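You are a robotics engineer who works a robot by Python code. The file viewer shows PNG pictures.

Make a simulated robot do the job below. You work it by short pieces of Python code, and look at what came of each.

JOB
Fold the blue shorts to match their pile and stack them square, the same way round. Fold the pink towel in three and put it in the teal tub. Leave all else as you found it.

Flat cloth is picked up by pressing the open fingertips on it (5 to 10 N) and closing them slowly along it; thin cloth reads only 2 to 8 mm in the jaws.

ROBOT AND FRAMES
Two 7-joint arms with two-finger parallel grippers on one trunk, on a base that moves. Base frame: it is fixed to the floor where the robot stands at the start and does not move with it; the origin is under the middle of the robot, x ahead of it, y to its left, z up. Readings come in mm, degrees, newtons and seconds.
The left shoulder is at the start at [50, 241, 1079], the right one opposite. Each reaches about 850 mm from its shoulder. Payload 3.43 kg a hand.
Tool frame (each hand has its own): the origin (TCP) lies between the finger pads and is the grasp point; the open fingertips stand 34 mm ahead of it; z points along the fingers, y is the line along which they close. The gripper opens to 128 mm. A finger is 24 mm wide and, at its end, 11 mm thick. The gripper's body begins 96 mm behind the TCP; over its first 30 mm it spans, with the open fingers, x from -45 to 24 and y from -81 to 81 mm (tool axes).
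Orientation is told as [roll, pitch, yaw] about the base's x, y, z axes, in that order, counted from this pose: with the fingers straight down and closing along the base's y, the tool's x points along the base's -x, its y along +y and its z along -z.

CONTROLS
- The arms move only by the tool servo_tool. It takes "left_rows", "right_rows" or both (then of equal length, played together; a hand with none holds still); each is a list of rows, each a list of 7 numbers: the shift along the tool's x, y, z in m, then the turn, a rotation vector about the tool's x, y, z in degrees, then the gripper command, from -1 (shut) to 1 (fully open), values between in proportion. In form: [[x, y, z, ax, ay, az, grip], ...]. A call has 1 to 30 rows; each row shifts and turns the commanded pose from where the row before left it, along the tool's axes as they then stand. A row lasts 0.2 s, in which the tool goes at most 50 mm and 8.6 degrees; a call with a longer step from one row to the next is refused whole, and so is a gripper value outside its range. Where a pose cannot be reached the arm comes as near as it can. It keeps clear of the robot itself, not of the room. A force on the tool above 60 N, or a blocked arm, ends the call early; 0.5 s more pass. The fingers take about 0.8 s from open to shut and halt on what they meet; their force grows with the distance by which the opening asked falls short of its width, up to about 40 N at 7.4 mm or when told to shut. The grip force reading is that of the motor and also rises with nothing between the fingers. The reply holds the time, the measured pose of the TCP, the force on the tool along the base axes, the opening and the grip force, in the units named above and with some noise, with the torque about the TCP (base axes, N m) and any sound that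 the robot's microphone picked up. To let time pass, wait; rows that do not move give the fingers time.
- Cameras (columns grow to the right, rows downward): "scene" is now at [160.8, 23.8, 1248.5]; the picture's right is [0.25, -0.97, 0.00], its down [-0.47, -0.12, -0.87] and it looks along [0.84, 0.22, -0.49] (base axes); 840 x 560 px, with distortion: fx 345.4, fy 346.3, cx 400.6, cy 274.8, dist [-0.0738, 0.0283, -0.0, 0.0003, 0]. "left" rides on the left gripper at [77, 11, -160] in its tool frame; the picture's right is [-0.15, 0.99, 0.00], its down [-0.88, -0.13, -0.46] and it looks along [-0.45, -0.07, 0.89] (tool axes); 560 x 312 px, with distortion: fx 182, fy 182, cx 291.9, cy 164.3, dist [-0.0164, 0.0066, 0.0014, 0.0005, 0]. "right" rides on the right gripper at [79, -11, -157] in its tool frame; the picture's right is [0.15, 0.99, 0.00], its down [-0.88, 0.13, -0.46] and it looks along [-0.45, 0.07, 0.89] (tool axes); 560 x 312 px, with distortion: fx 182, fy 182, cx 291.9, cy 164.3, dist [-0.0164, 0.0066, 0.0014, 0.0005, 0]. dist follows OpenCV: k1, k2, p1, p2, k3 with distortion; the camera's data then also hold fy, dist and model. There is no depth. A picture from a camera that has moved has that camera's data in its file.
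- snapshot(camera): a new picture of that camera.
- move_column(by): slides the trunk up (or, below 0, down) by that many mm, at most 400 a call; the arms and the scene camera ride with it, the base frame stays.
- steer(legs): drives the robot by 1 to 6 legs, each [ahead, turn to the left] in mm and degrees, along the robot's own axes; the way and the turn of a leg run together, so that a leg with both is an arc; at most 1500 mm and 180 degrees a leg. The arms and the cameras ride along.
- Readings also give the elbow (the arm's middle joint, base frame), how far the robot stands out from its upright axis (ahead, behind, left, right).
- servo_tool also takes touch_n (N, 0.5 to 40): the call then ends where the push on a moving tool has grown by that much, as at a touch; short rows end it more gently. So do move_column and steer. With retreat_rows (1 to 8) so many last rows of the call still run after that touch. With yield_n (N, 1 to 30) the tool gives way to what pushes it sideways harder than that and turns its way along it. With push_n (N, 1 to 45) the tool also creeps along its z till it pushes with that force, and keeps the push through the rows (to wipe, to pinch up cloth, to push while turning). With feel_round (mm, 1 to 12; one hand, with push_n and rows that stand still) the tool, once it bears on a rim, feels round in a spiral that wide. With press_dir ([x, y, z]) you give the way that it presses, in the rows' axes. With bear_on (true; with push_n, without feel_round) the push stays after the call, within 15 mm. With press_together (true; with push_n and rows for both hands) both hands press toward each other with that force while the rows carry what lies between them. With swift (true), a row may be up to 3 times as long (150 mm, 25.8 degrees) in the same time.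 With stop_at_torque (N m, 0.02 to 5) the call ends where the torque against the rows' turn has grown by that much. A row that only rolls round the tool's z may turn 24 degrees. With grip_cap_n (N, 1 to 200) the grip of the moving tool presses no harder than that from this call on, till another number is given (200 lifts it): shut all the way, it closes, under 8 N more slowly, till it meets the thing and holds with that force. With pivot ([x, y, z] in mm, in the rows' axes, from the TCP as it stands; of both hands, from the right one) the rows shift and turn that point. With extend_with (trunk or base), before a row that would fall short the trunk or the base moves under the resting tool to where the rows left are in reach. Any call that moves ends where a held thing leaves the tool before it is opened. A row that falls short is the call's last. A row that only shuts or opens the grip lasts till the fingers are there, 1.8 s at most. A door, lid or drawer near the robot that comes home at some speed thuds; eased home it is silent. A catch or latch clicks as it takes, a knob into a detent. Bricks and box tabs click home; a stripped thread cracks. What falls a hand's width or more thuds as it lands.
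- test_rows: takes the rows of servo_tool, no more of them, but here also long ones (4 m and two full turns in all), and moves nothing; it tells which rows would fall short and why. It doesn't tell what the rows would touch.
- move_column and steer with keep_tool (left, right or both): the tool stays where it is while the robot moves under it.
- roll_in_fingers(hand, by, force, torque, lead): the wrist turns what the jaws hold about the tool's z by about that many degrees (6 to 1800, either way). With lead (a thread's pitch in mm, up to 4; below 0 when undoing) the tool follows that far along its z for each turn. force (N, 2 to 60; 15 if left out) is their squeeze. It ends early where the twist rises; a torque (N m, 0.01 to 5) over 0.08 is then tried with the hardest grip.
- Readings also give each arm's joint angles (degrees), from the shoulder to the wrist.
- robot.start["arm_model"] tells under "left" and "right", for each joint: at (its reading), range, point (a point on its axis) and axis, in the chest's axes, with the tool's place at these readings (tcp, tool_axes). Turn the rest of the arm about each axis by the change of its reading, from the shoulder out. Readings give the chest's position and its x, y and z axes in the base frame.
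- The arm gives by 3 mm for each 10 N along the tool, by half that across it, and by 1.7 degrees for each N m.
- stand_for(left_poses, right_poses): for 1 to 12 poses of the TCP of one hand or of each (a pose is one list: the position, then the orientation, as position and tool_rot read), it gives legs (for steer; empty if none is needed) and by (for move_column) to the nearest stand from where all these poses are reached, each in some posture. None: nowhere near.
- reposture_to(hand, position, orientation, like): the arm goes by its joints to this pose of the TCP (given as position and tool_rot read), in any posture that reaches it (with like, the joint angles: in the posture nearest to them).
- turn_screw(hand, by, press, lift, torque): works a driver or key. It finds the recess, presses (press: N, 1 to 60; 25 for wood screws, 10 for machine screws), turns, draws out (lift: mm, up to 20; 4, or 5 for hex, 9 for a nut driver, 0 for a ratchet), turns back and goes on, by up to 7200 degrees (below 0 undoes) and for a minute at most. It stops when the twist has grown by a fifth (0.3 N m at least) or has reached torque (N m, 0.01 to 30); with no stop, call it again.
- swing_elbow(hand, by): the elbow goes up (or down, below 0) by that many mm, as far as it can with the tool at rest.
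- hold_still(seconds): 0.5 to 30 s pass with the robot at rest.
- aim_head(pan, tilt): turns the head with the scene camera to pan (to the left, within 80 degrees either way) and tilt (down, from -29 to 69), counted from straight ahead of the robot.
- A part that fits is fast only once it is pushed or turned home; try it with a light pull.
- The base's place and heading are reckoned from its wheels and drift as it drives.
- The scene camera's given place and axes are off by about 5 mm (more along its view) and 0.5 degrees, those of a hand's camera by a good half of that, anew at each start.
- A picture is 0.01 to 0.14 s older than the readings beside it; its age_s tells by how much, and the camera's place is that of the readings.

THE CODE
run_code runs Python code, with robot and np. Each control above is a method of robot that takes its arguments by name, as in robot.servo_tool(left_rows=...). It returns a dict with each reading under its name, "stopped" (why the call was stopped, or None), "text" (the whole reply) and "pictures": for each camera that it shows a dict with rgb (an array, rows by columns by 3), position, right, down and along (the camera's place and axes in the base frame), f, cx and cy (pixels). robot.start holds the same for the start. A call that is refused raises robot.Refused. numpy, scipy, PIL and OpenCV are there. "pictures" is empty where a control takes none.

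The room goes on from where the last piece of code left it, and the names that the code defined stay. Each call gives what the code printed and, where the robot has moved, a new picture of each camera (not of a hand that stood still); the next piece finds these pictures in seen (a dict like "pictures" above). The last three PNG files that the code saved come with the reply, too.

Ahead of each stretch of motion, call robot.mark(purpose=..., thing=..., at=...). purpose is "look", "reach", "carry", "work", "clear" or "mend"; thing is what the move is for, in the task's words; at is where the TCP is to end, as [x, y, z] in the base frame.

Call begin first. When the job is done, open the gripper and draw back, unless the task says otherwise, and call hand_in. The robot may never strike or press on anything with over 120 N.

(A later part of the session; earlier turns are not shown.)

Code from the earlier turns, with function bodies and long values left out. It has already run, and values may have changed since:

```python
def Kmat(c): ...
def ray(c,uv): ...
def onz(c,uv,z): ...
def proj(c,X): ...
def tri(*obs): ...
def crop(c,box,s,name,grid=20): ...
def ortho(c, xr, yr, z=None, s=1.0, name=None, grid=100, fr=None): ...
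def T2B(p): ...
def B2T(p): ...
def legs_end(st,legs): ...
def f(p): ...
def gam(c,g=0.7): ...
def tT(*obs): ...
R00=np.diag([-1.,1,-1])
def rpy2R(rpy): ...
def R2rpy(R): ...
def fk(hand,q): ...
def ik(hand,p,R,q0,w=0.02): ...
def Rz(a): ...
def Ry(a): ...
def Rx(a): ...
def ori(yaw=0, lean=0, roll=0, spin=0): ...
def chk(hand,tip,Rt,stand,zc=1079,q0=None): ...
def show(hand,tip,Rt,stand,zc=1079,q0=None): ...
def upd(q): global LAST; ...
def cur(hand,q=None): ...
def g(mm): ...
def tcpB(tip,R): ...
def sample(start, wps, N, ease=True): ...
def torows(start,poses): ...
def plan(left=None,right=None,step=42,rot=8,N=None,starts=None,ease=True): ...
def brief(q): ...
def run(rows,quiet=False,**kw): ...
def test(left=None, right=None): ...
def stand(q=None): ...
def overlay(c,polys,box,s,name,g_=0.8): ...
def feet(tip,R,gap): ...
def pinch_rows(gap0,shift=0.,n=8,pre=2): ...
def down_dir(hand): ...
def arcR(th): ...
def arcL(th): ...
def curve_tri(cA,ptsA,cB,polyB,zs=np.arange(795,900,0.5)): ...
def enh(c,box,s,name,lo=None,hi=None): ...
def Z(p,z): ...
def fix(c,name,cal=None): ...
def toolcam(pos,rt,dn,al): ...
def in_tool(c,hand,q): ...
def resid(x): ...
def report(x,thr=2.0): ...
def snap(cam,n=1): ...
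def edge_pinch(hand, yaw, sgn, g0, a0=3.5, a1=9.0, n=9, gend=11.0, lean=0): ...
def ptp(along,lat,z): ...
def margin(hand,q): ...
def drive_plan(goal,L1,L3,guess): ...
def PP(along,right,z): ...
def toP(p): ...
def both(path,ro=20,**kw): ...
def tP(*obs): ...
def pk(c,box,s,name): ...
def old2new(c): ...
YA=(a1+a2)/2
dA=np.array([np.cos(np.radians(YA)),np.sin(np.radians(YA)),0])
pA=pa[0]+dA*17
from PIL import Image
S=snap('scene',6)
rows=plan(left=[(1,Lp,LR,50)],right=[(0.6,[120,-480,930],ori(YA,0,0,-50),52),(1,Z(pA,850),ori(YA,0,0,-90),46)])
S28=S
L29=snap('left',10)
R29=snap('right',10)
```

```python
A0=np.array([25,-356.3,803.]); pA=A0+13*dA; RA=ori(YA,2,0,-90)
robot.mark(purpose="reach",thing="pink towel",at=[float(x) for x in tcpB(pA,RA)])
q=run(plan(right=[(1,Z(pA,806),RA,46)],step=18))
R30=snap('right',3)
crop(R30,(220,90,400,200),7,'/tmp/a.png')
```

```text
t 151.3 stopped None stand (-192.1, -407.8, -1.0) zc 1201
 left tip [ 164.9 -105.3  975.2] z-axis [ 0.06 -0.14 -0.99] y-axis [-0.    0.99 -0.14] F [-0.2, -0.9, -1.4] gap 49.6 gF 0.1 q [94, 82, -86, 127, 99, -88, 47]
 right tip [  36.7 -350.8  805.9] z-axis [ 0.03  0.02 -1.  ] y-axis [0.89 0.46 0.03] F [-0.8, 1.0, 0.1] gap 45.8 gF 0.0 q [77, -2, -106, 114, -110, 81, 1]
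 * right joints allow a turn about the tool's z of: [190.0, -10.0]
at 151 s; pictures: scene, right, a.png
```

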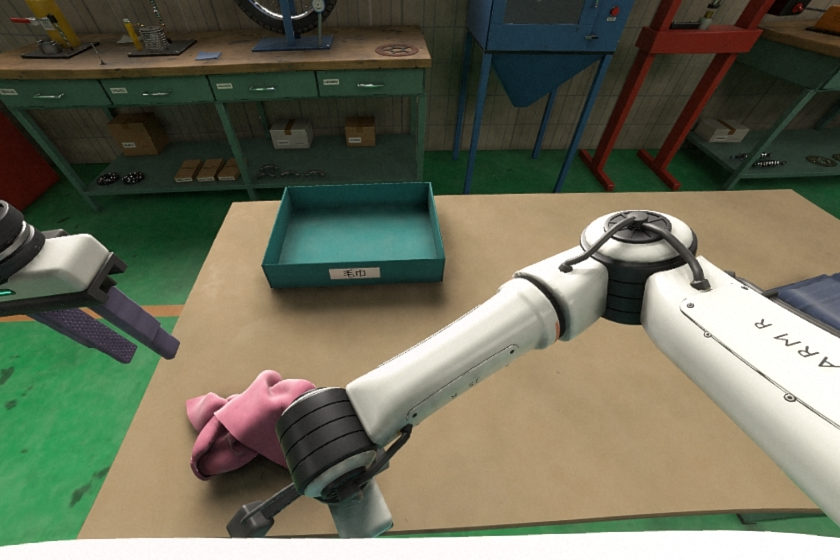

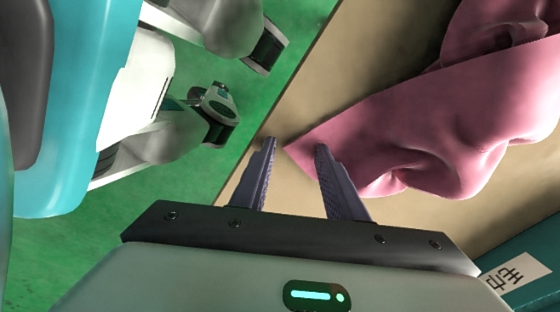

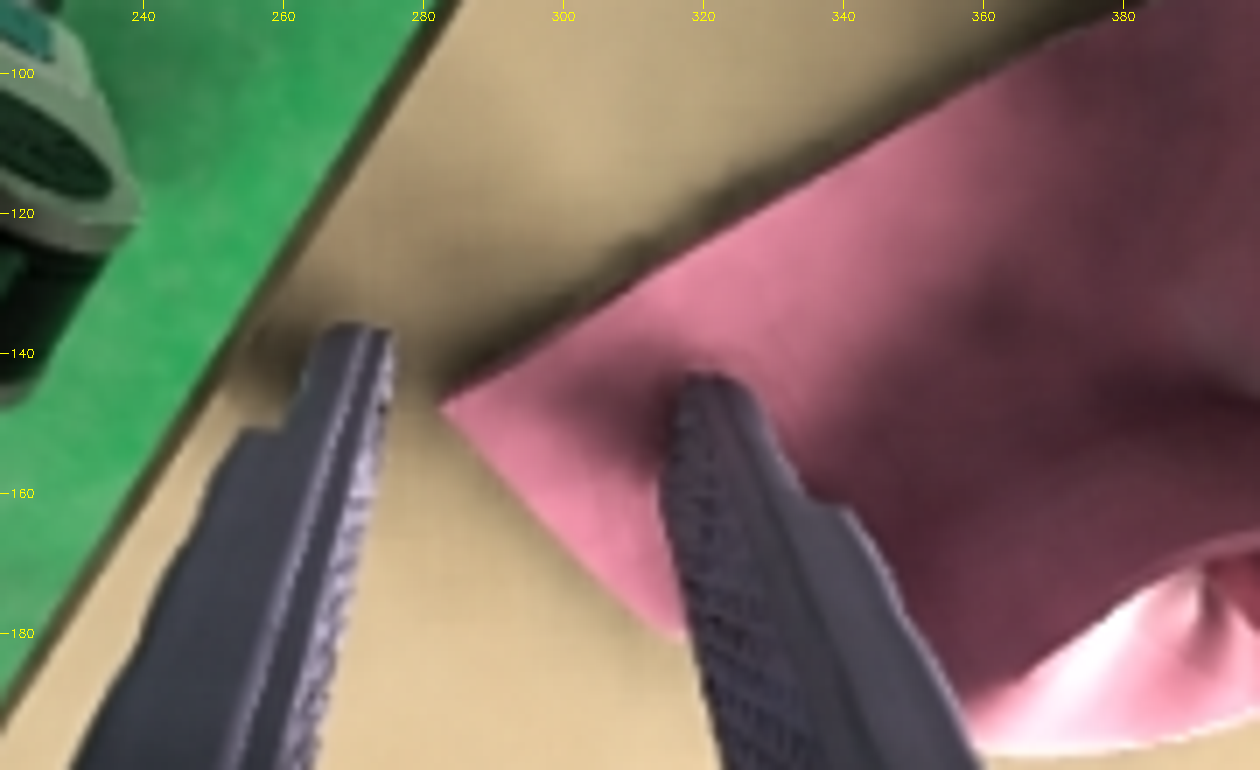

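```python
q=run({'right_rows':pinch_rows(46,0,8,3)},push_n=6)
R30=snap('right',3)
crop(R30,(220,90,400,200),7,'/tmp/a.png')
```

```text
t 163.6 stopped None stand (-192.1, -407.8, -1.0) zc 1201
 left tip [ 164.7 -105.2  975.2] z-axis [ 0.06 -0.14 -0.99] y-axis [-0.    0.99 -0.14] F [-0.1, -1.0, -1.2] gap 49.6 gF 0.1 q [94, 82, -86, 127, 99, -88, 47]
 right tip [  37.5 -349.5  803.7] z-axis [ 0.03  0.02 -1.  ] y-axis [0.89 0.46 0.03] F [0.8, 2.4, 6.1] gap 3.0 gF 40.4 q [77, -3, -106, 113, -111, 81, 1]
 * right joints allow a turn about the tool's z of: [190.0, -10.0]
at 164 s; pictures: scene, right, a.png
```

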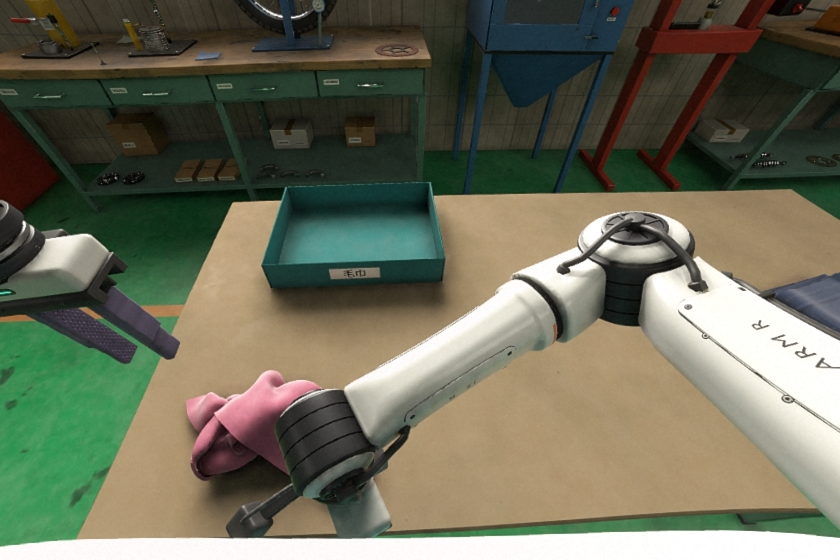

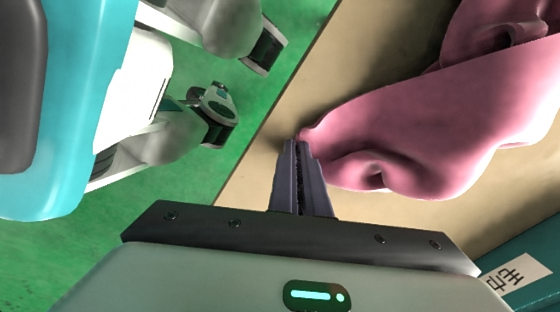

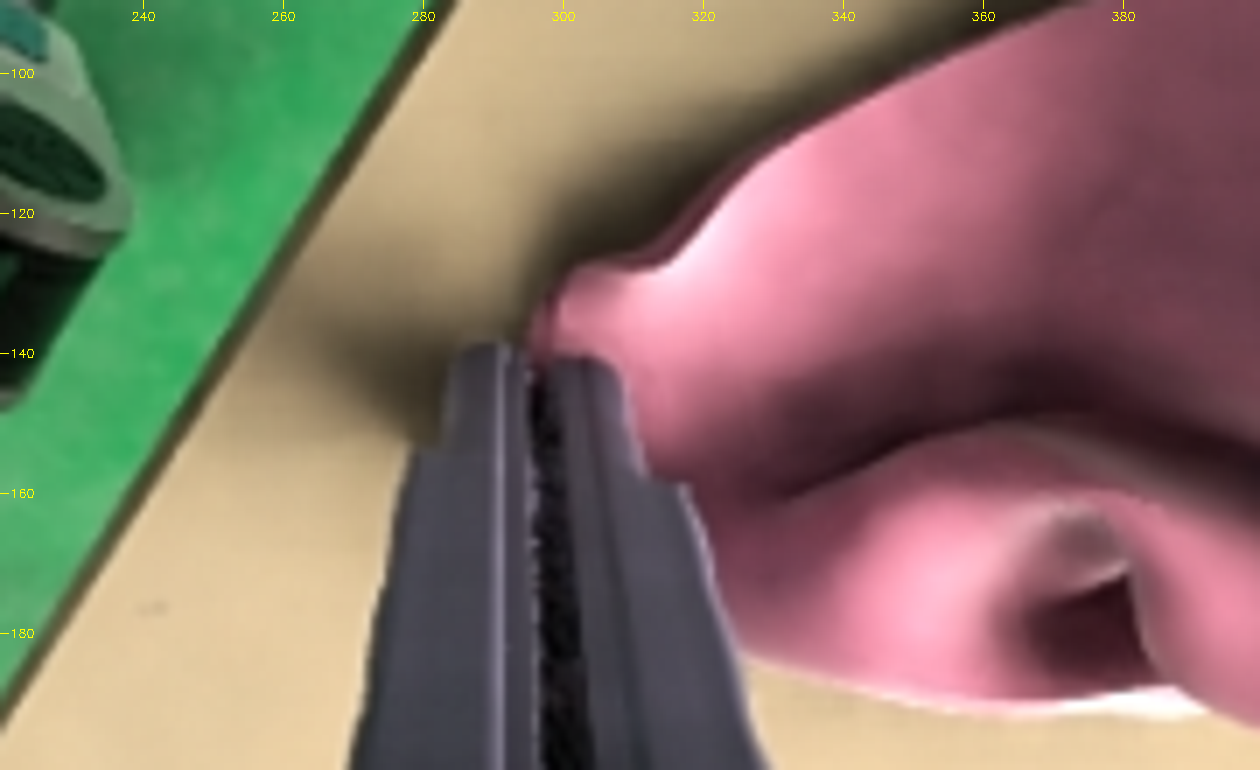

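```python
st=stand()
for tip,R in [([230,-470,1290],ori(0,10,25,-90)),([230,-470,1290],ori(0,10,45,-90)),([230,-470,1350],ori(0,30,35,-90)),([300,-560,1420],ori(0,30,35,-90))]:
    show('right',np.array(tip,float),R,st,1201)
for sp in (90,-90):
  for tip,R in [([230,-170,1090],ori(0,10,-55,sp)),([230,-400,1020],ori(0,10,-70,sp)),([300,-300,1420],ori(0,30,-35,sp)),([60,-530,980],ori(0,0,-25,sp)),([250,-530,810],ori(0,20,-25,sp))]:
    show('left',np.array(tip,float),R,st,1201)
```

```text
right [ 230. -470. 1290.] st (-192.1, -407.8, -1.0) err 0.0 q [126.  33. -76.  87. -57.  95. -21.] elb [ 268. -392.  162.] wr [ 378. -168.  330.] d 471
right [ 230. -470. 1290.] st (-192.1, -407.8, -1.0) err 0.0 q [117.  47. -72.  98. -52.  78. -23.] elb [ 248. -455.  108.] wr [ 380. -244.  277.] d 431
right [ 230. -470. 1350.] st (-192.1, -407.8, -1.0) err 0.0 q [127.  40. -66. 101. -70.  87.  -6.] elb [ 246. -425.  156.] wr [ 291. -191.  341.] d 420
right [ 300. -560. 1420.] st (-192.1, -407.8, -1.0) err 0.0 q [130.  38. -67.  72. -70.  97. -30.] elb [ 243. -415.  170.] wr [ 362. -280.  411.] d 517
left [ 230. -170. 1090.] st (-192.1, -407.8, -1.0) err 0.0 q [ 96.  88. -89. 109. 141. -67. 110.] elb [ 82. 550.   4.] wr [367. 462.  41.] d 389
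left [ 230. -400. 1020.] st (-192.1, -407.8, -1.0) err 0.0 q [ 77.  63. -93. 121. 135. -21. 113.] elb [204. 509. -37.] wr [371. 264. -90.] d 334
left [ 300. -300. 1420.] st (-192.1, -407.8, -1.0) err 0.0 q [134.  36. -74.  74. 113. -92. 154.] elb [234. 409. 186.] wr [353. 248. 410.] d 510
left [  60. -530.  980.] st (-192.1, -407.8, -1.0) err 0.0 q [ 150.   -8. -126.  125.  163.  -11.  156.] elb [212. 180. 258.] wr [252.  -4.  24.] d 318
left [ 250. -530.  810.] st (-192.1, -407.8, -1.0) err 0.0 q [ 42.   9. -69. 100.  30. -76. 171.] elb [ 264.  272. -223.] wr [ 350.   -9. -161.] d 422
left [ 230. -170. 1090.] st (-192.1, -407.8, -1.0) err 0.0 q [ 93.  88. -85. 109. 140. -67. -70.] elb [ 82. 550.   3.] wr [367. 462.  42.] d 389
left [ 230. -400. 1020.] st (-192.1, -407.8, -1.0) err 0.0 q [ 45.  59. -55. 121. 110. -35. -48.] elb [ 182.  497. -116.] wr [371. 264. -90.] d 334
left [ 300. -300. 1420.] st (-192.1, -407.8, -1.0) err 0.0 q [127.  34. -60.  74. 105. -99. -23.] elb [259. 398. 167.] wr [353. 248. 411.] d 510
left [  60. -530.  980.] st (-192.1, -407.8, -1.0) err 0.0 q [ 90.  10. -85. 125.  82. -72.  27.] elb [359. 277.   1.] wr [252.  -4.  24.] d 319
left [ 250. -530.  810.] st (-192.1, -407.8, -1.0) err 0.0 q [  79.   10. -109.  100.   47.  -53.   23.] elb [352. 276. -65.] wr [ 350.   -9. -161.] d 422
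at 164 s; pictures: none, as the robot has not moved
```

```python
RH=np.array([230,-470,1290.]);RHR=ori(0,10,25,-90)
LW=np.array([230,-190,1080.]);LWR=ori(0,10,-55,-90)
rows=plan(left=[(1,LW,LWR,50)],right=[(0.2,[62,-360,900],ori(22,3,3,-90),0),(0.55,[145,-410,1075],ori(10,6,13,-90),0),(1,RH,RHR,0)],step=36)
print(len(rows['left_rows']),robot.test_rows(**{k:v[:30] for k,v in rows.items()})['text'])
robot.mark(purpose="work",thing="pink towel",at=[float(x) for x in tcpB(RH,RHR)])
q=run(rows)
S31=snap('scene',3);L31=snap('left',3);R31=snap('right',3)
Image.fromarray(np.clip(S31['rgb'],0,255).astype(np.uint8)).resize((1680,1120),Image.LANCZOS).save('/tmp/a.png')
Image.fromarray(np.clip(L31['rgb'],0,255).astype(np.uint8)).resize((1680,936),Image.LANCZOS).save('/tmp/b.png')
```

```text
21 every row is in reach
t 168.3 stopped None stand (-192.1, -407.8, -1.0) zc 1201
 left tip [ 230.7 -189.8 1080.4] z-axis [ 0.17 -0.81 -0.56] y-axis [0.98 0.14 0.1 ] F [-0.9, -1.3, -1.2] gap 49.6 gF 0.1 q [90, 87, -84, 111, 139, -63, -69]
 right tip [ 230.8 -471.4 1287.8] z-axis [ 0.17  0.41 -0.89] y-axis [ 0.98 -0.07  0.16] F [-1.7, 2.4, 0.8] gap 2.7 gF 39.7 q [115, 29, -60, 87, -66, 104, -17]
 * left joints allow a turn about the tool's z of: [100.0, -240.0]
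 * right joints allow a turn about the tool's z of: [200.0, -160.0]
at 169 s; pictures: scene, right, left, a.png, b.png
```

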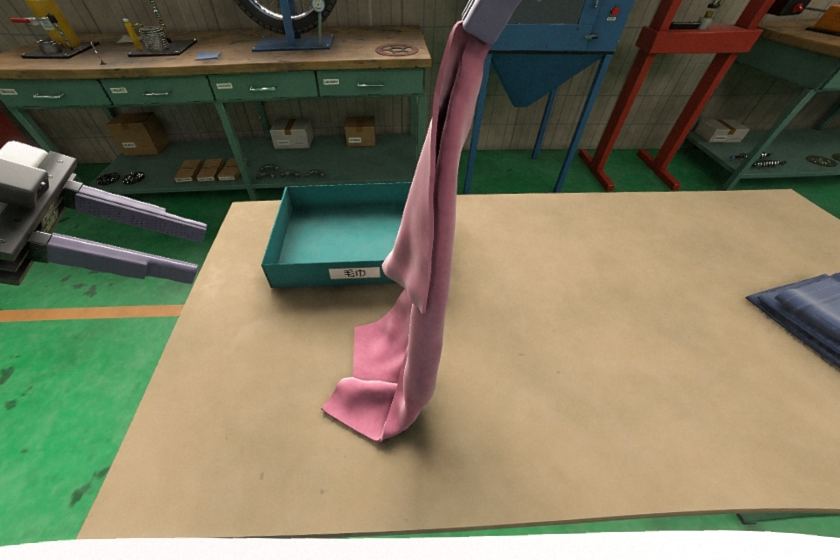

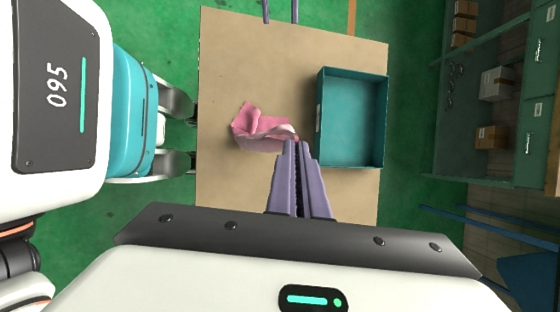

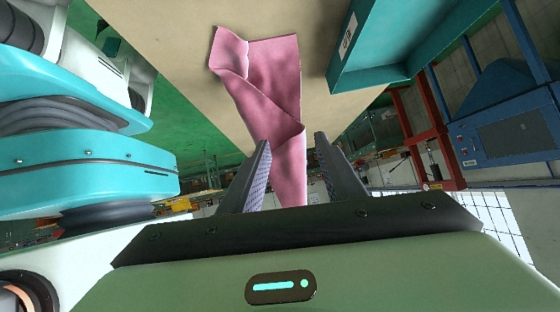

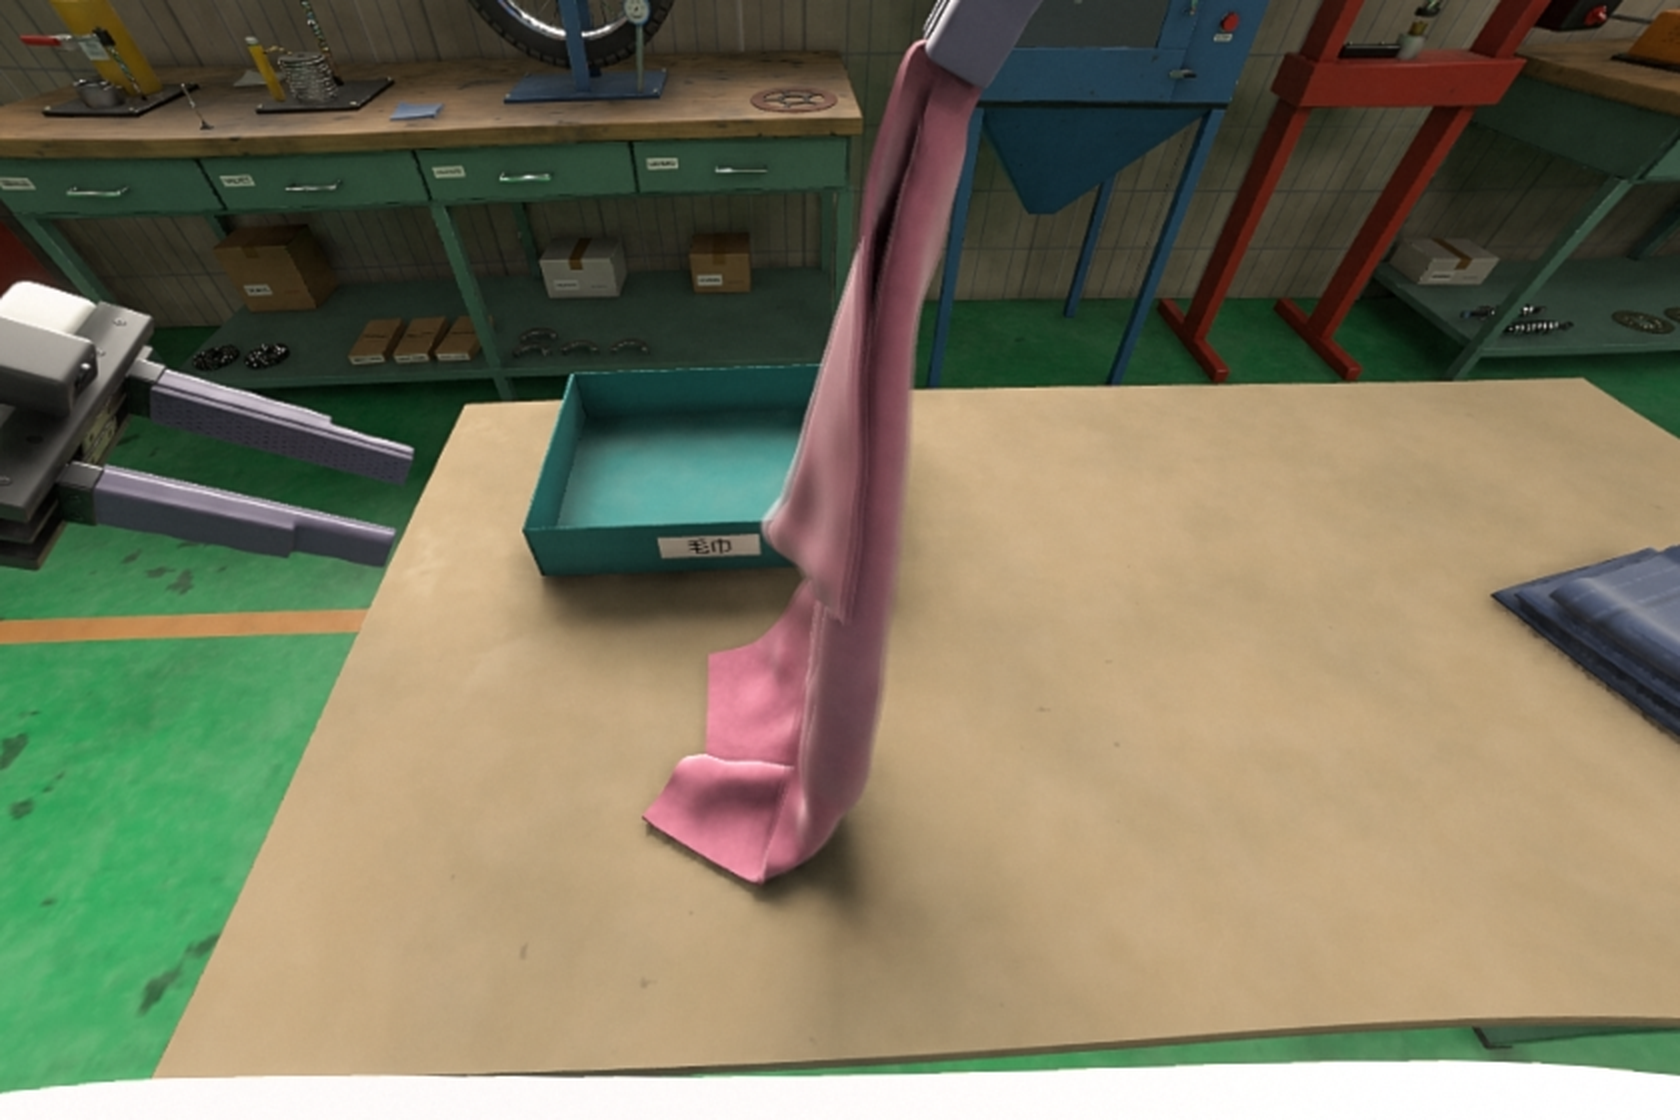

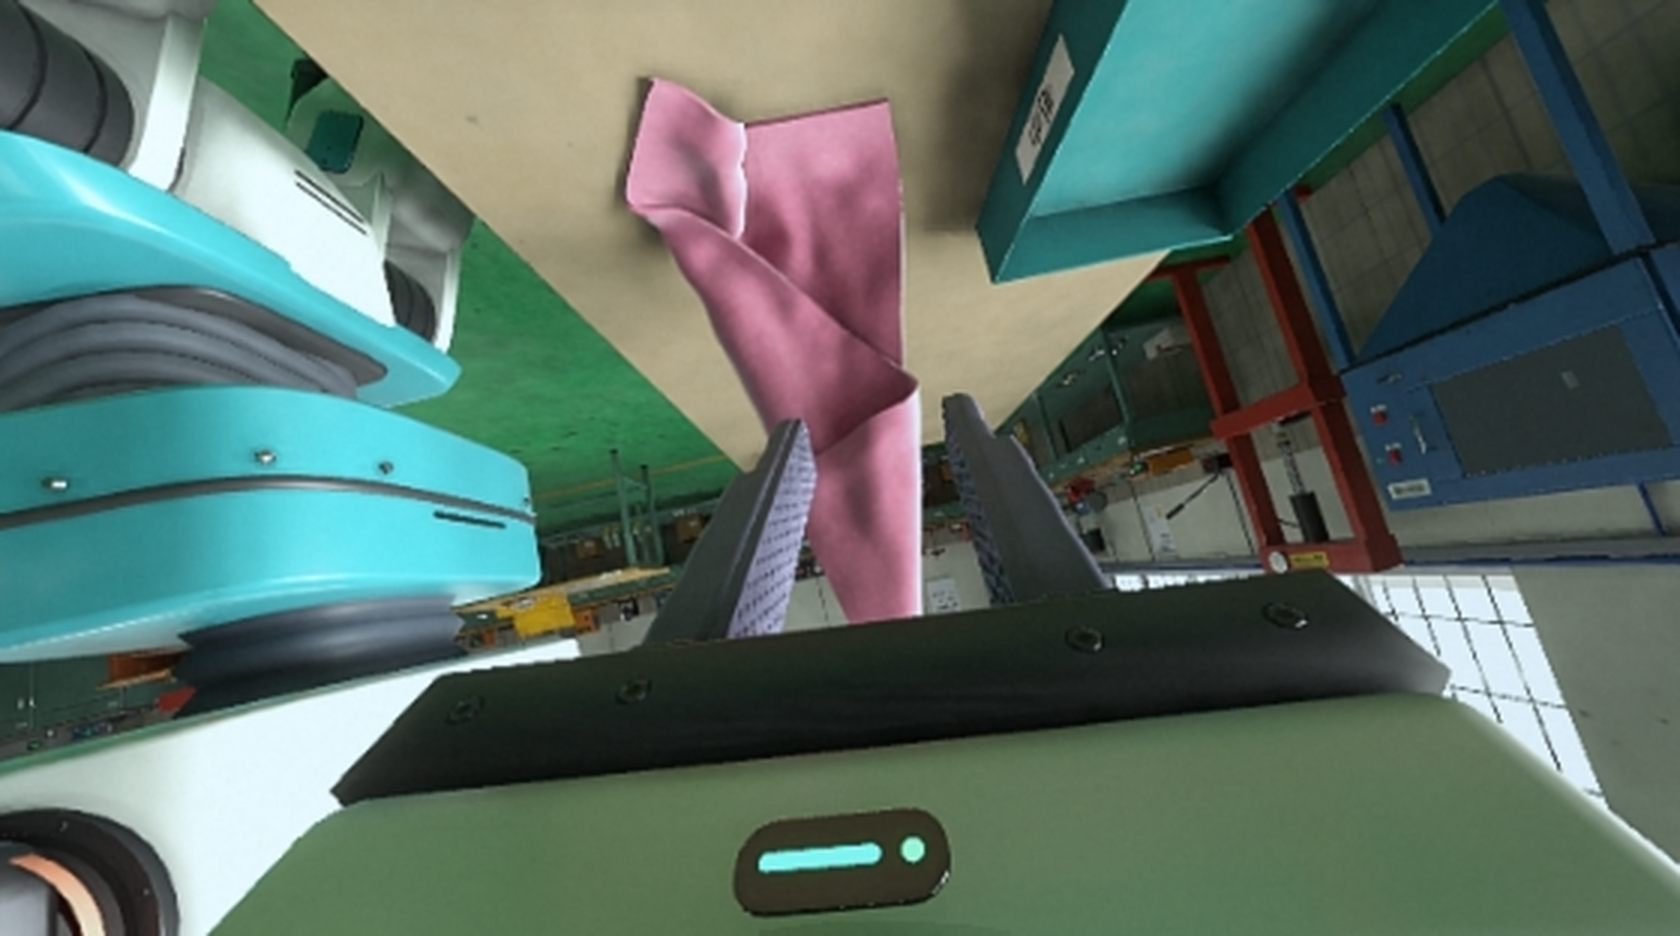

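```python
q=upd(robot.hold_still(seconds=1.5))
S31=snap('scene',6);L31=snap('left',6);R31=snap('right',6)
crop(gam(S31,0.8),(360,170,480,350),7,'/tmp/a.png',grid=10)
crop(gam(L31,1.0),(200,10,330,210),6,'/tmp/b.png',grid=10)
crop(gam(R31,1.0),(220,90,320,170),12,'/tmp/c.png',grid=10)
```

```text
at 171 s; pictures: scene, a.png, b.png, c.png
```

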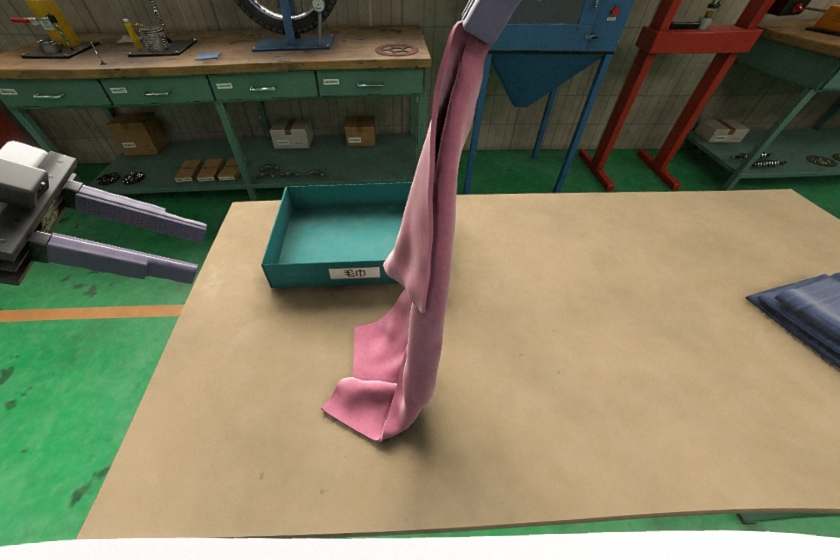

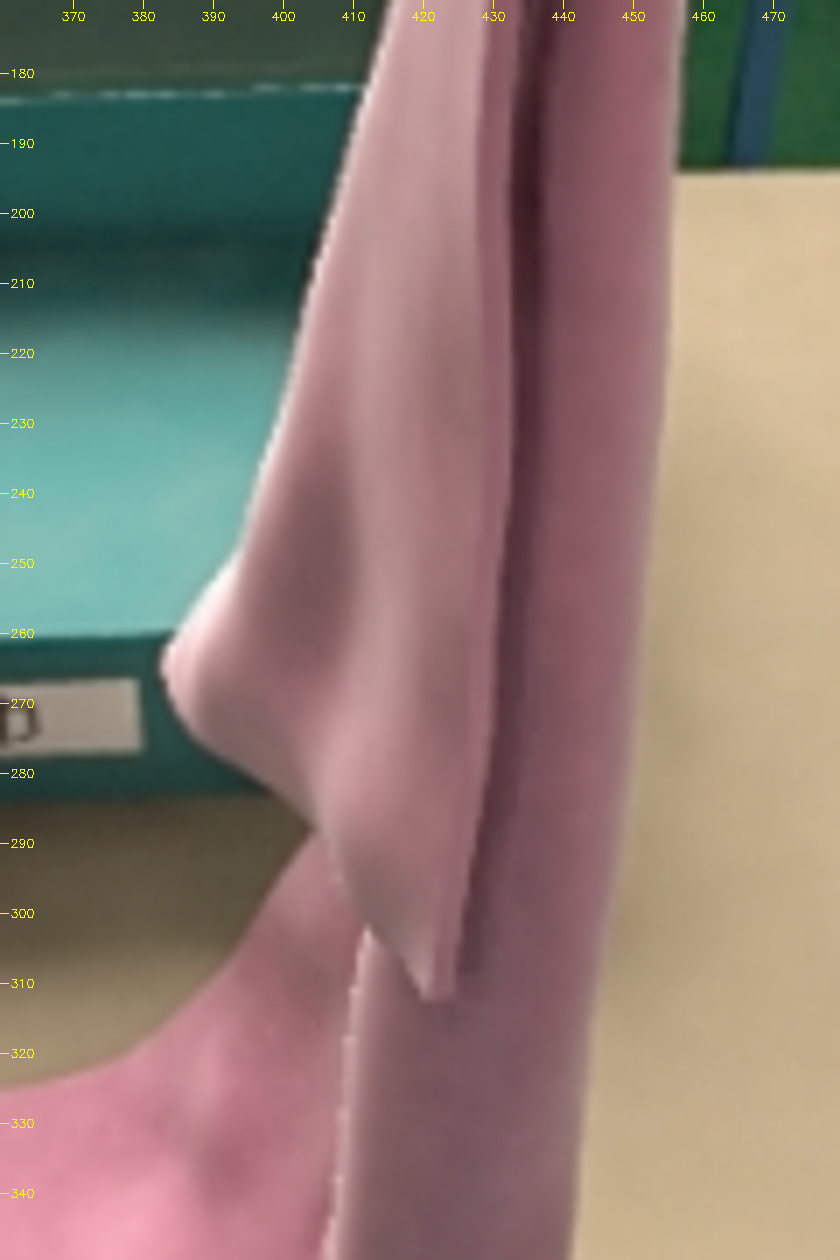

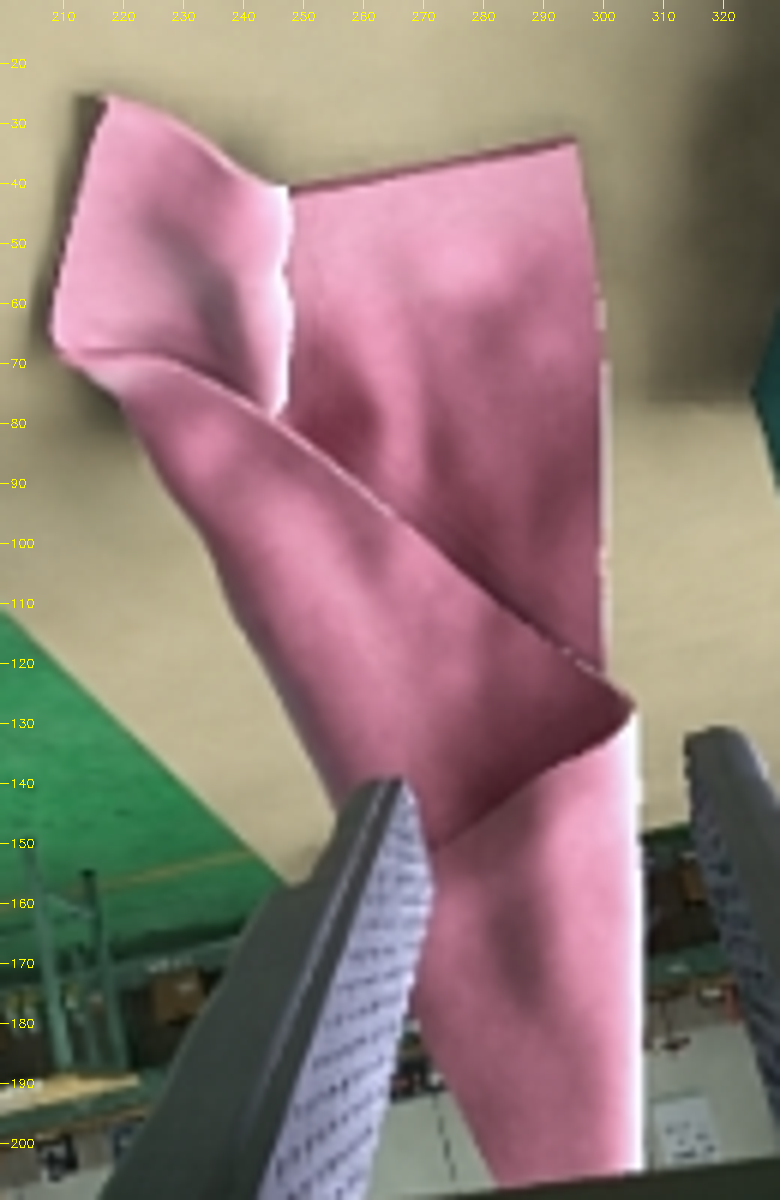

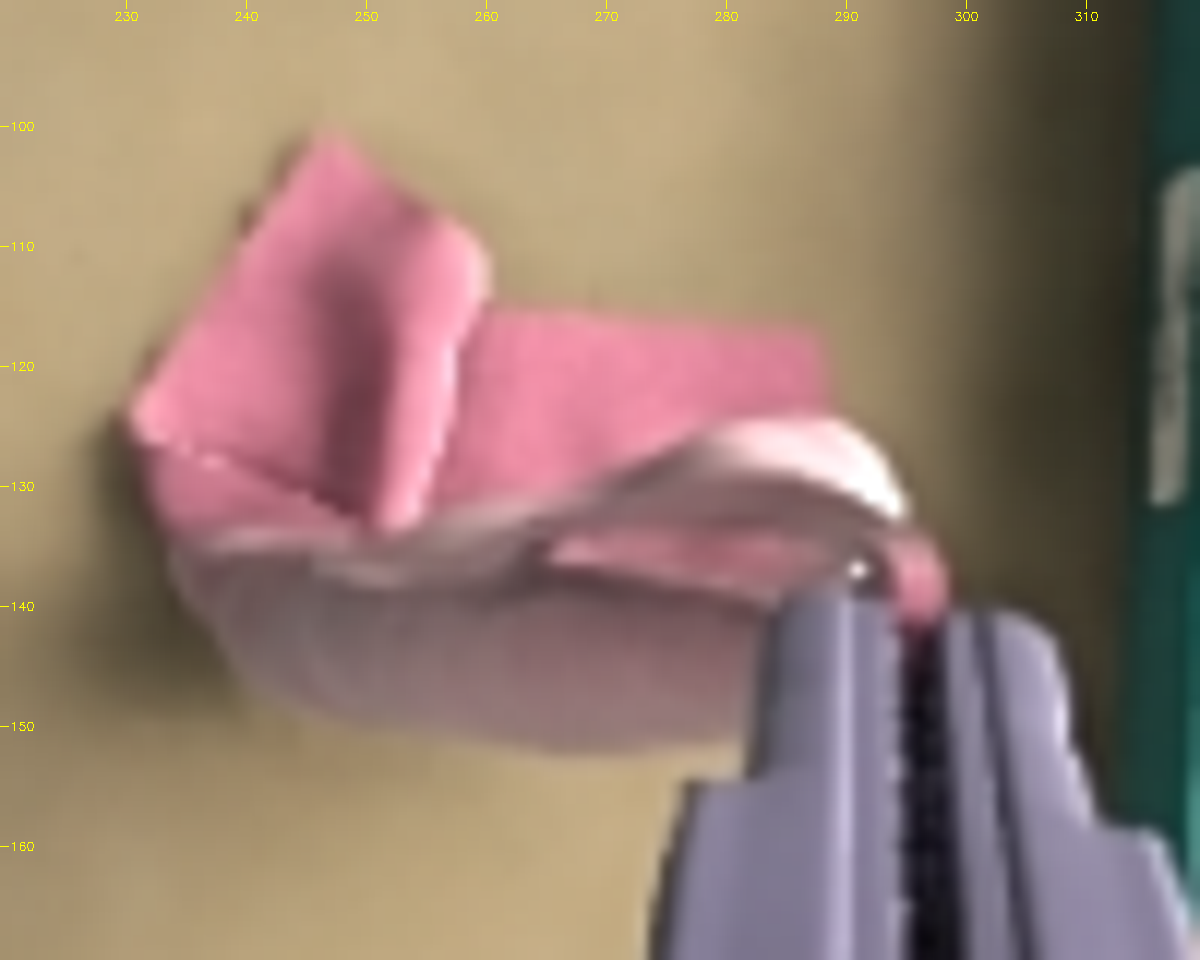

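```python
print('B',tT((S31,(422,312)),(R31,(265,135.5))),tT((S31,(422,312)),(L31,(269.5,152))),tT((S31,(422,312)),(L31,(269.5,152)),(R31,(265,135.5))))
print('fold',tT((S31,(383,265)),(L31,(305,127))))
print('C',tT((S31,(322,409)),(L31,(217,25.5)),(R31,(247,100))))
print('D',tT((S31,(354.3,327)),(L31,(295.5,33)),(R31,(287.5,117))))
print('kink',tT((S31,(381,441)),(L31,(209,68)),(R31,(230.5,124))))
crop(gam(L31,1.5),(245,110,320,205),12,'/tmp/b.png',grid=10)
crop(gam(S31,0.7),(390,0,520,180),7,'/tmp/a.png',grid=10)
crop(gam(S31,0.7),(310,250,470,450),6,'/tmp/c.png',grid=10)
```

```text
B (array([ 215., -435.,  985.]), [9.3, 9.3]) (array([ 193., -442., 1021.]), [5.9, 5.9]) (array([ 201., -436., 1020.]), [13.3, 6.6, 15.4])
fold (array([ 290., -394.,  994.]), [1.0, 1.0])
C (array([ 156., -288.,  806.]), [1.0, 2.2, 2.4])
D (array([ 308., -331.,  805.]), [1.3, 2.2, 0.9])
kink (array([ 104., -381.,  814.]), [2.7, 2.2, 3.8])
at 171 s; pictures: b.png, a.png, c.png
```

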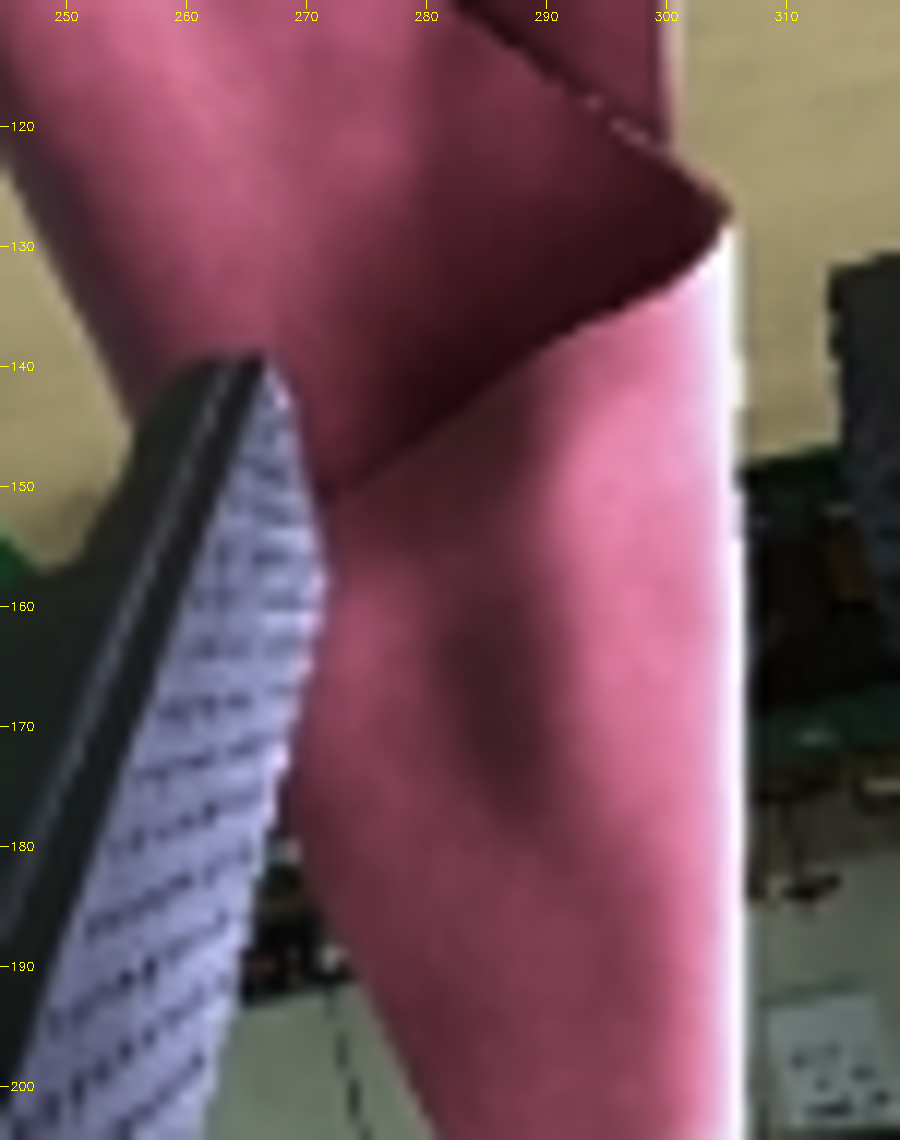

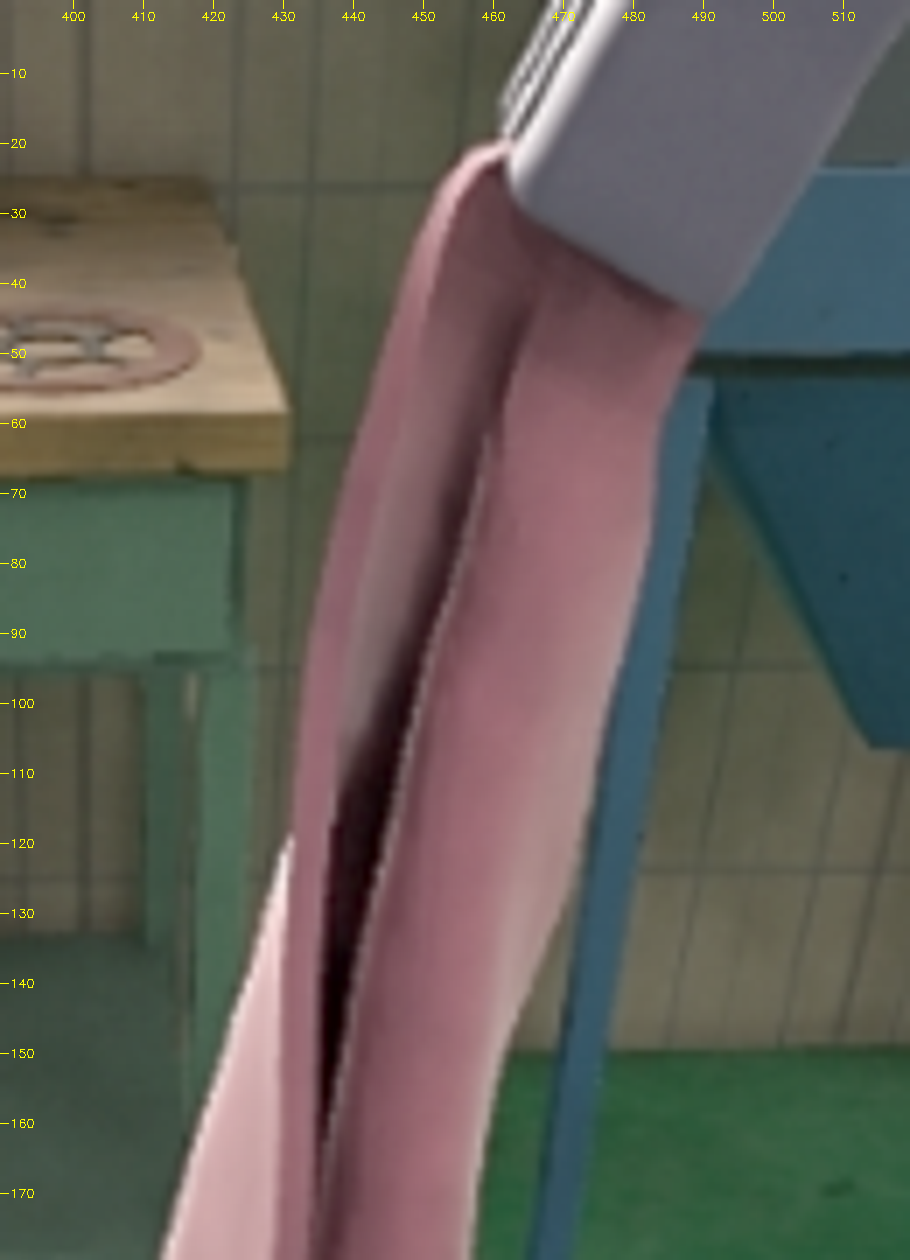

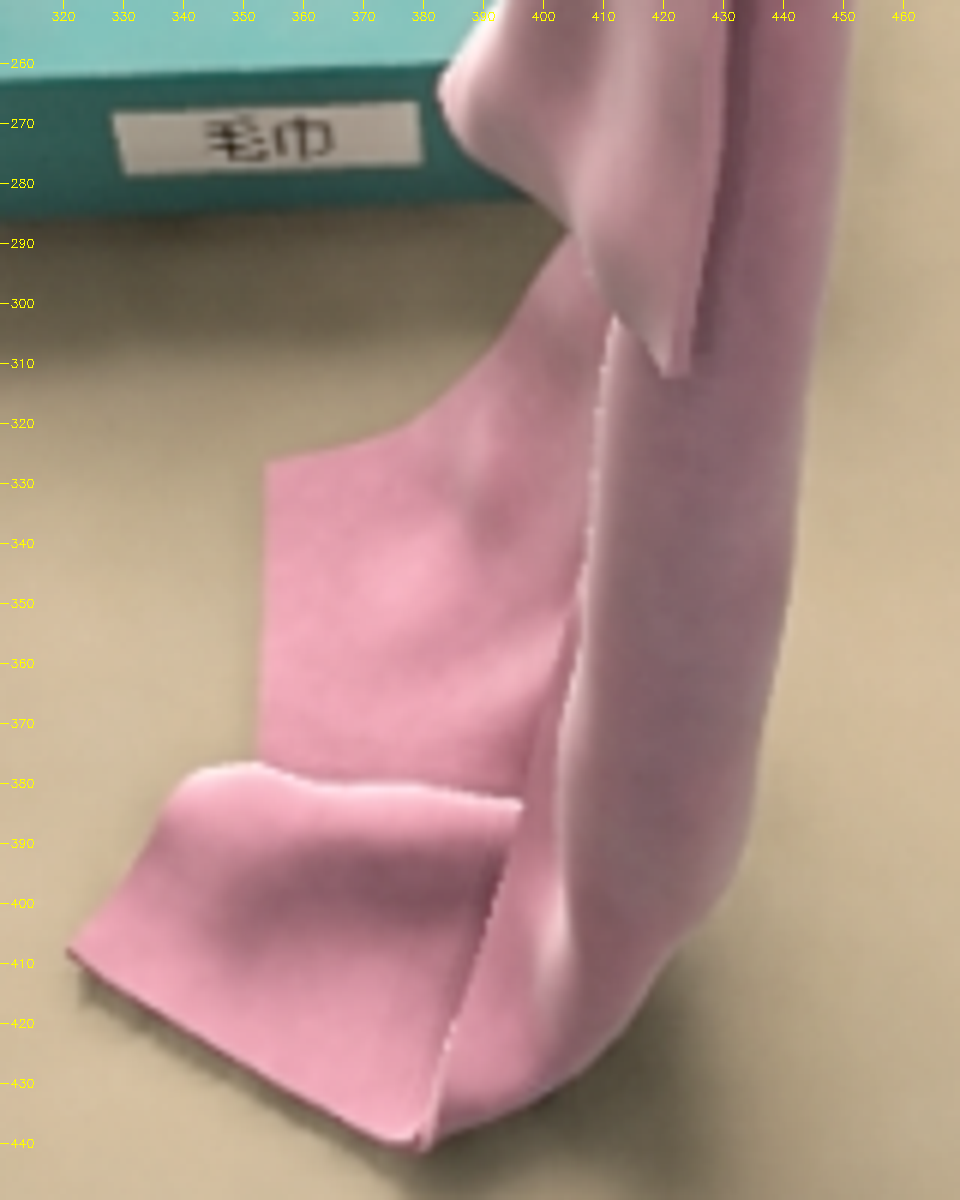

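```python
st=stand()
print('hang')
for tip,R in [([360,-620,1450],ori(-45,0,55,-90)),([340,-600,1450],ori(-45,0,50,-90)),([360,-620,1470],ori(-45,0,65,-90))]:
    show('right',np.array(tip,float),R,st,1201)
print('B')
for tip,R in [([260,-520,1230],ori(-45,65)),([330,-590,1190],ori(-45,65)),([330,-590,1190],ori(-60,65)),([330,-590,1190],ori(-30,65)),([330,-590,1190],ori(-45,45))]:
    show('left',np.array(tip,float),R,st,1201)
print('land')
def ori2(lean,roll):  # in-plane roll first, then lean about the held edge
    return Ry(-lean)@Rx(roll)@Rz(-90)@R00
for u,z,le,ro in [(480,1380,55,35),(480,1380,65,30),(400,1300,50,35),(250,1150,35,35),(50,1000,10,30),(130,950,10,30),(225,815,10,25)]:
    show('left',np.array([u,-560,z],float),ori2(le,-ro),st,1201);show('right',np.array([u,-830,z],float),ori2(le,ro),st,1201)
```

```text
hang
right [ 360. -620. 1450.] st (-192.1, -407.8, -1.0) err 0.0 q [128.  40. -67.  60. -70.  91. -10.] elb [ 241. -428.  158.] wr [ 402. -362.  404.] d 549
right [ 340. -600. 1450.] st (-192.1, -407.8, -1.0) err 0.0 q [131.  37. -69.  59. -69.  95.  -7.] elb [ 241. -412.  175.] wr [ 392. -332.  423.] d 551
right [ 360. -620. 1470.] st (-192.1, -407.8, -1.0) err 0.0 q [124.  46. -64.  68. -68.  81.  -8.] elb [ 232. -453.  136.] wr [ 386. -379.  383.] d 528
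B
left [ 260. -520. 1230.] st (-192.1, -407.8, -1.0) err 0.0 q [104.  25. -73. 124.  57. -68.  65.] elb [329. 355.  77.] wr [278.  66. 143.] d 321
left [ 330. -590. 1190.] st (-192.1, -407.8, -1.0) err 0.0 q [100.  13. -81. 106.  48. -59.  62.] elb [351. 294.  55.] wr [349.  -3. 103.] d 400
left [ 330. -590. 1190.] st (-192.1, -407.8, -1.0) err 0.0 q [ 95.  19. -77. 101.  66. -45.  35.] elb [348. 324.  32.] wr [399.  37. 103.] d 418
left [ 330. -590. 1190.] st (-192.1, -407.8, -1.0) err 0.0 q [107.   4. -86. 104.  44. -74.  81.] elb [347. 244.  91.] wr [311. -54. 103.] d 408
left [ 330. -590. 1190.] st (-192.1, -407.8, -1.0) err 0.0 q [110.   5. -80.  85.  80. -68.  43.] elb [341. 248. 108.] wr [388. -40. 180.] d 475
land
left [ 480. -560. 1380.] st (-192.1, -407.8, -1.0) err 0.1 q [120.  -3. -77.  42.  91. -58. -55.] elb [315. 205. 158.] wr [491.  11. 306.] d 584
right [ 480. -830. 1380.] st (-192.1, -407.8, -1.0) err 19.1 q [ 122.   34.  -67.    8.  -72.   90. -123.] elb [ 270. -401.  150.] wr [ 483. -556.  294.] d 611
left [ 480. -560. 1380.] st (-192.1, -407.8, -1.0) err 0.0 q [122.   1. -86.  57.  79. -51. -40.] elb [313. 227. 165.] wr [460.  -9. 278.] d 555
right [ 480. -830. 1380.] st (-192.1, -407.8, -1.0) err 0.0 q [ 113.   48.  -61.   38.  -73.   77. -115.] elb [ 248. -461.   95.] wr [ 470. -549.  278.] d 590
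left [ 400. -560. 1300.] st (-192.1, -407.8, -1.0) err 0.0 q [116.  10. -80.  78.  81. -59. -28.] elb [326. 275. 138.] wr [423.  10. 241.] d 500
right [ 400. -830. 1300.] st (-192.1, -407.8, -1.0) err 0.0 q [ 107.   61.  -62.   55.  -66.   87. -104.] elb [ 205. -505.   56.] wr [ 433. -570.  241.] d 559
left [ 250. -560. 1150.] st (-192.1, -407.8, -1.0) err 0.0 q [108.  16. -82. 112.  73. -65.   5.] elb [338. 306.  96.] wr [315.   8. 130.] d 376
right [ 250. -830. 1150.] st (-192.1, -407.8, -1.0) err 0.0 q [104.  93. -79.  93. -54.  82. -97.] elb [  53. -552.    5.] wr [ 325. -571.  130.] d 449
left [  50. -560. 1000.] st (-192.1, -407.8, -1.0) err 0.0 q [ 95.   4. -87. 129.  70. -71.  38.] elb [359. 242.  29.] wr [202. -14.  29.] d 298
right [  50. -830. 1000.] st (-192.1, -407.8, -1.0) err 0.0 q [101. 119. -91. 117. -60.  92. -93.] elb [ -82. -521.  -27.] wr [ 211. -554.   29.] d 353
left [ 130. -560.  950.] st (-192.1, -407.8, -1.0) err 0.0 q [ 89.  11. -93. 119.  67. -63.  22.] elb [358. 278.  -8.] wr [282. -12. -21.] d 344
right [ 130. -830.  950.] st (-192.1, -407.8, -1.0) err 0.0 q [ 94. 105. -97. 107. -61.  78. -95.] elb [  -9. -546.   -7.] wr [ 291. -552.  -21.] d 394
left [ 225. -560.  815.] st (-192.1, -407.8, -1.0) err 0.0 q [  78.    7. -104.   93.   65.  -51.    4.] elb [353. 258. -67.] wr [ 375.  -32. -145.] d 449
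right [ 225. -830.  815.] st (-192.1, -407.8, -1.0) err 0.0 q [  73.   82.  -98.   89.  -63.   56. -100.] elb [ 110. -545.  -21.] wr [ 384. -530. -145.] d 465
at 171 s; pictures: none, as the robot has not moved
```

```python
RH=np.array([350,-610,1450.]);RHR=ori(-45,0,52,-90)
LW=np.array([205,-410,1240.]);LWR=ori(-50,62)
rows=plan(left=[(1,LW,LWR,44)],right=[(0.5,[280,-535,1385],ori(-22,5,40,-90),0),(1,RH,RHR,0)],step=24,rot=5)
print(len(rows['left_rows']),robot.test_rows(**{k:v[:30] for k,v in rows.items()})['text'])
```

```text
15 every row is in reach
at 171 s; pictures: scene
```

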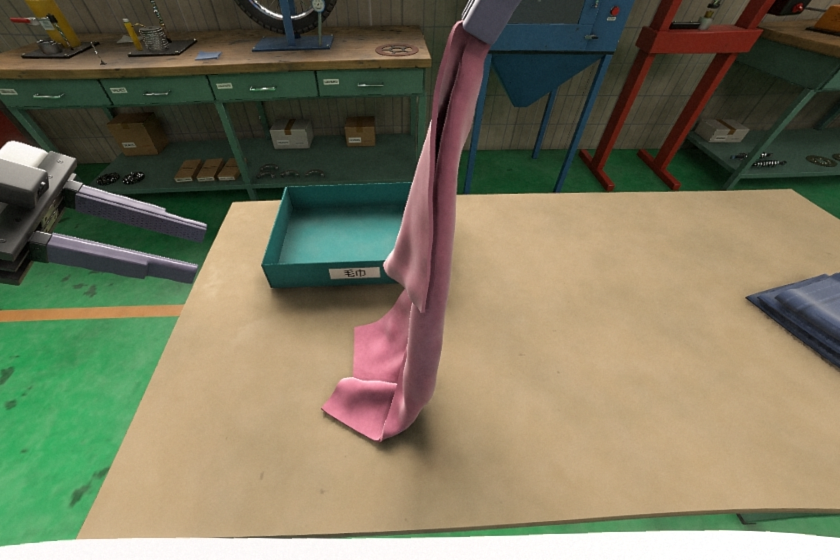

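```python
robot.mark(purpose="work",thing="pink towel",at=[float(x) for x in tcpB(RH,RHR)])
q=run(rows)
import time; time.sleep(2)
S32=snap('scene',3);L32=snap('left',3);R32=snap('right',3)
Image.fromarray(np.clip(S32['rgb'],0,255).astype(np.uint8)).resize((1680,1120),Image.LANCZOS).save('/tmp/a.png')
Image.fromarray(np.clip(L32['rgb'],0,255).astype(np.uint8)).resize((1680,936),Image.LANCZOS).save('/tmp/b.png')
```

```text
t 174.9 stopped None stand (-192.1, -407.8, -1.0) zc 1201
 left tip [ 204.8 -410.1 1239.8] z-axis [ 0.56 -0.68 -0.47] y-axis [ 0.77  0.64 -0.  ] F [-0.5, -0.5, -3.5] gap 43.6 gF 0.1 q [123, 54, -81, 137, 85, -52, 52]
 right tip [ 349.5 -610.5 1449.7] z-axis [ 0.56  0.56 -0.61] y-axis [ 0.71 -0.71 -0.  ] F [0.8, 2.2, 1.8] gap 2.5 gF 40.1 q [125, 36, -58, 59, -77, 97, -7]
 * left joints allow a turn about the tool's z of: [220.0, -120.0]
 * right joints allow a turn about the tool's z of: [180.0, -160.0]
at 178 s; pictures: scene, right, left, a.png, b.png
```

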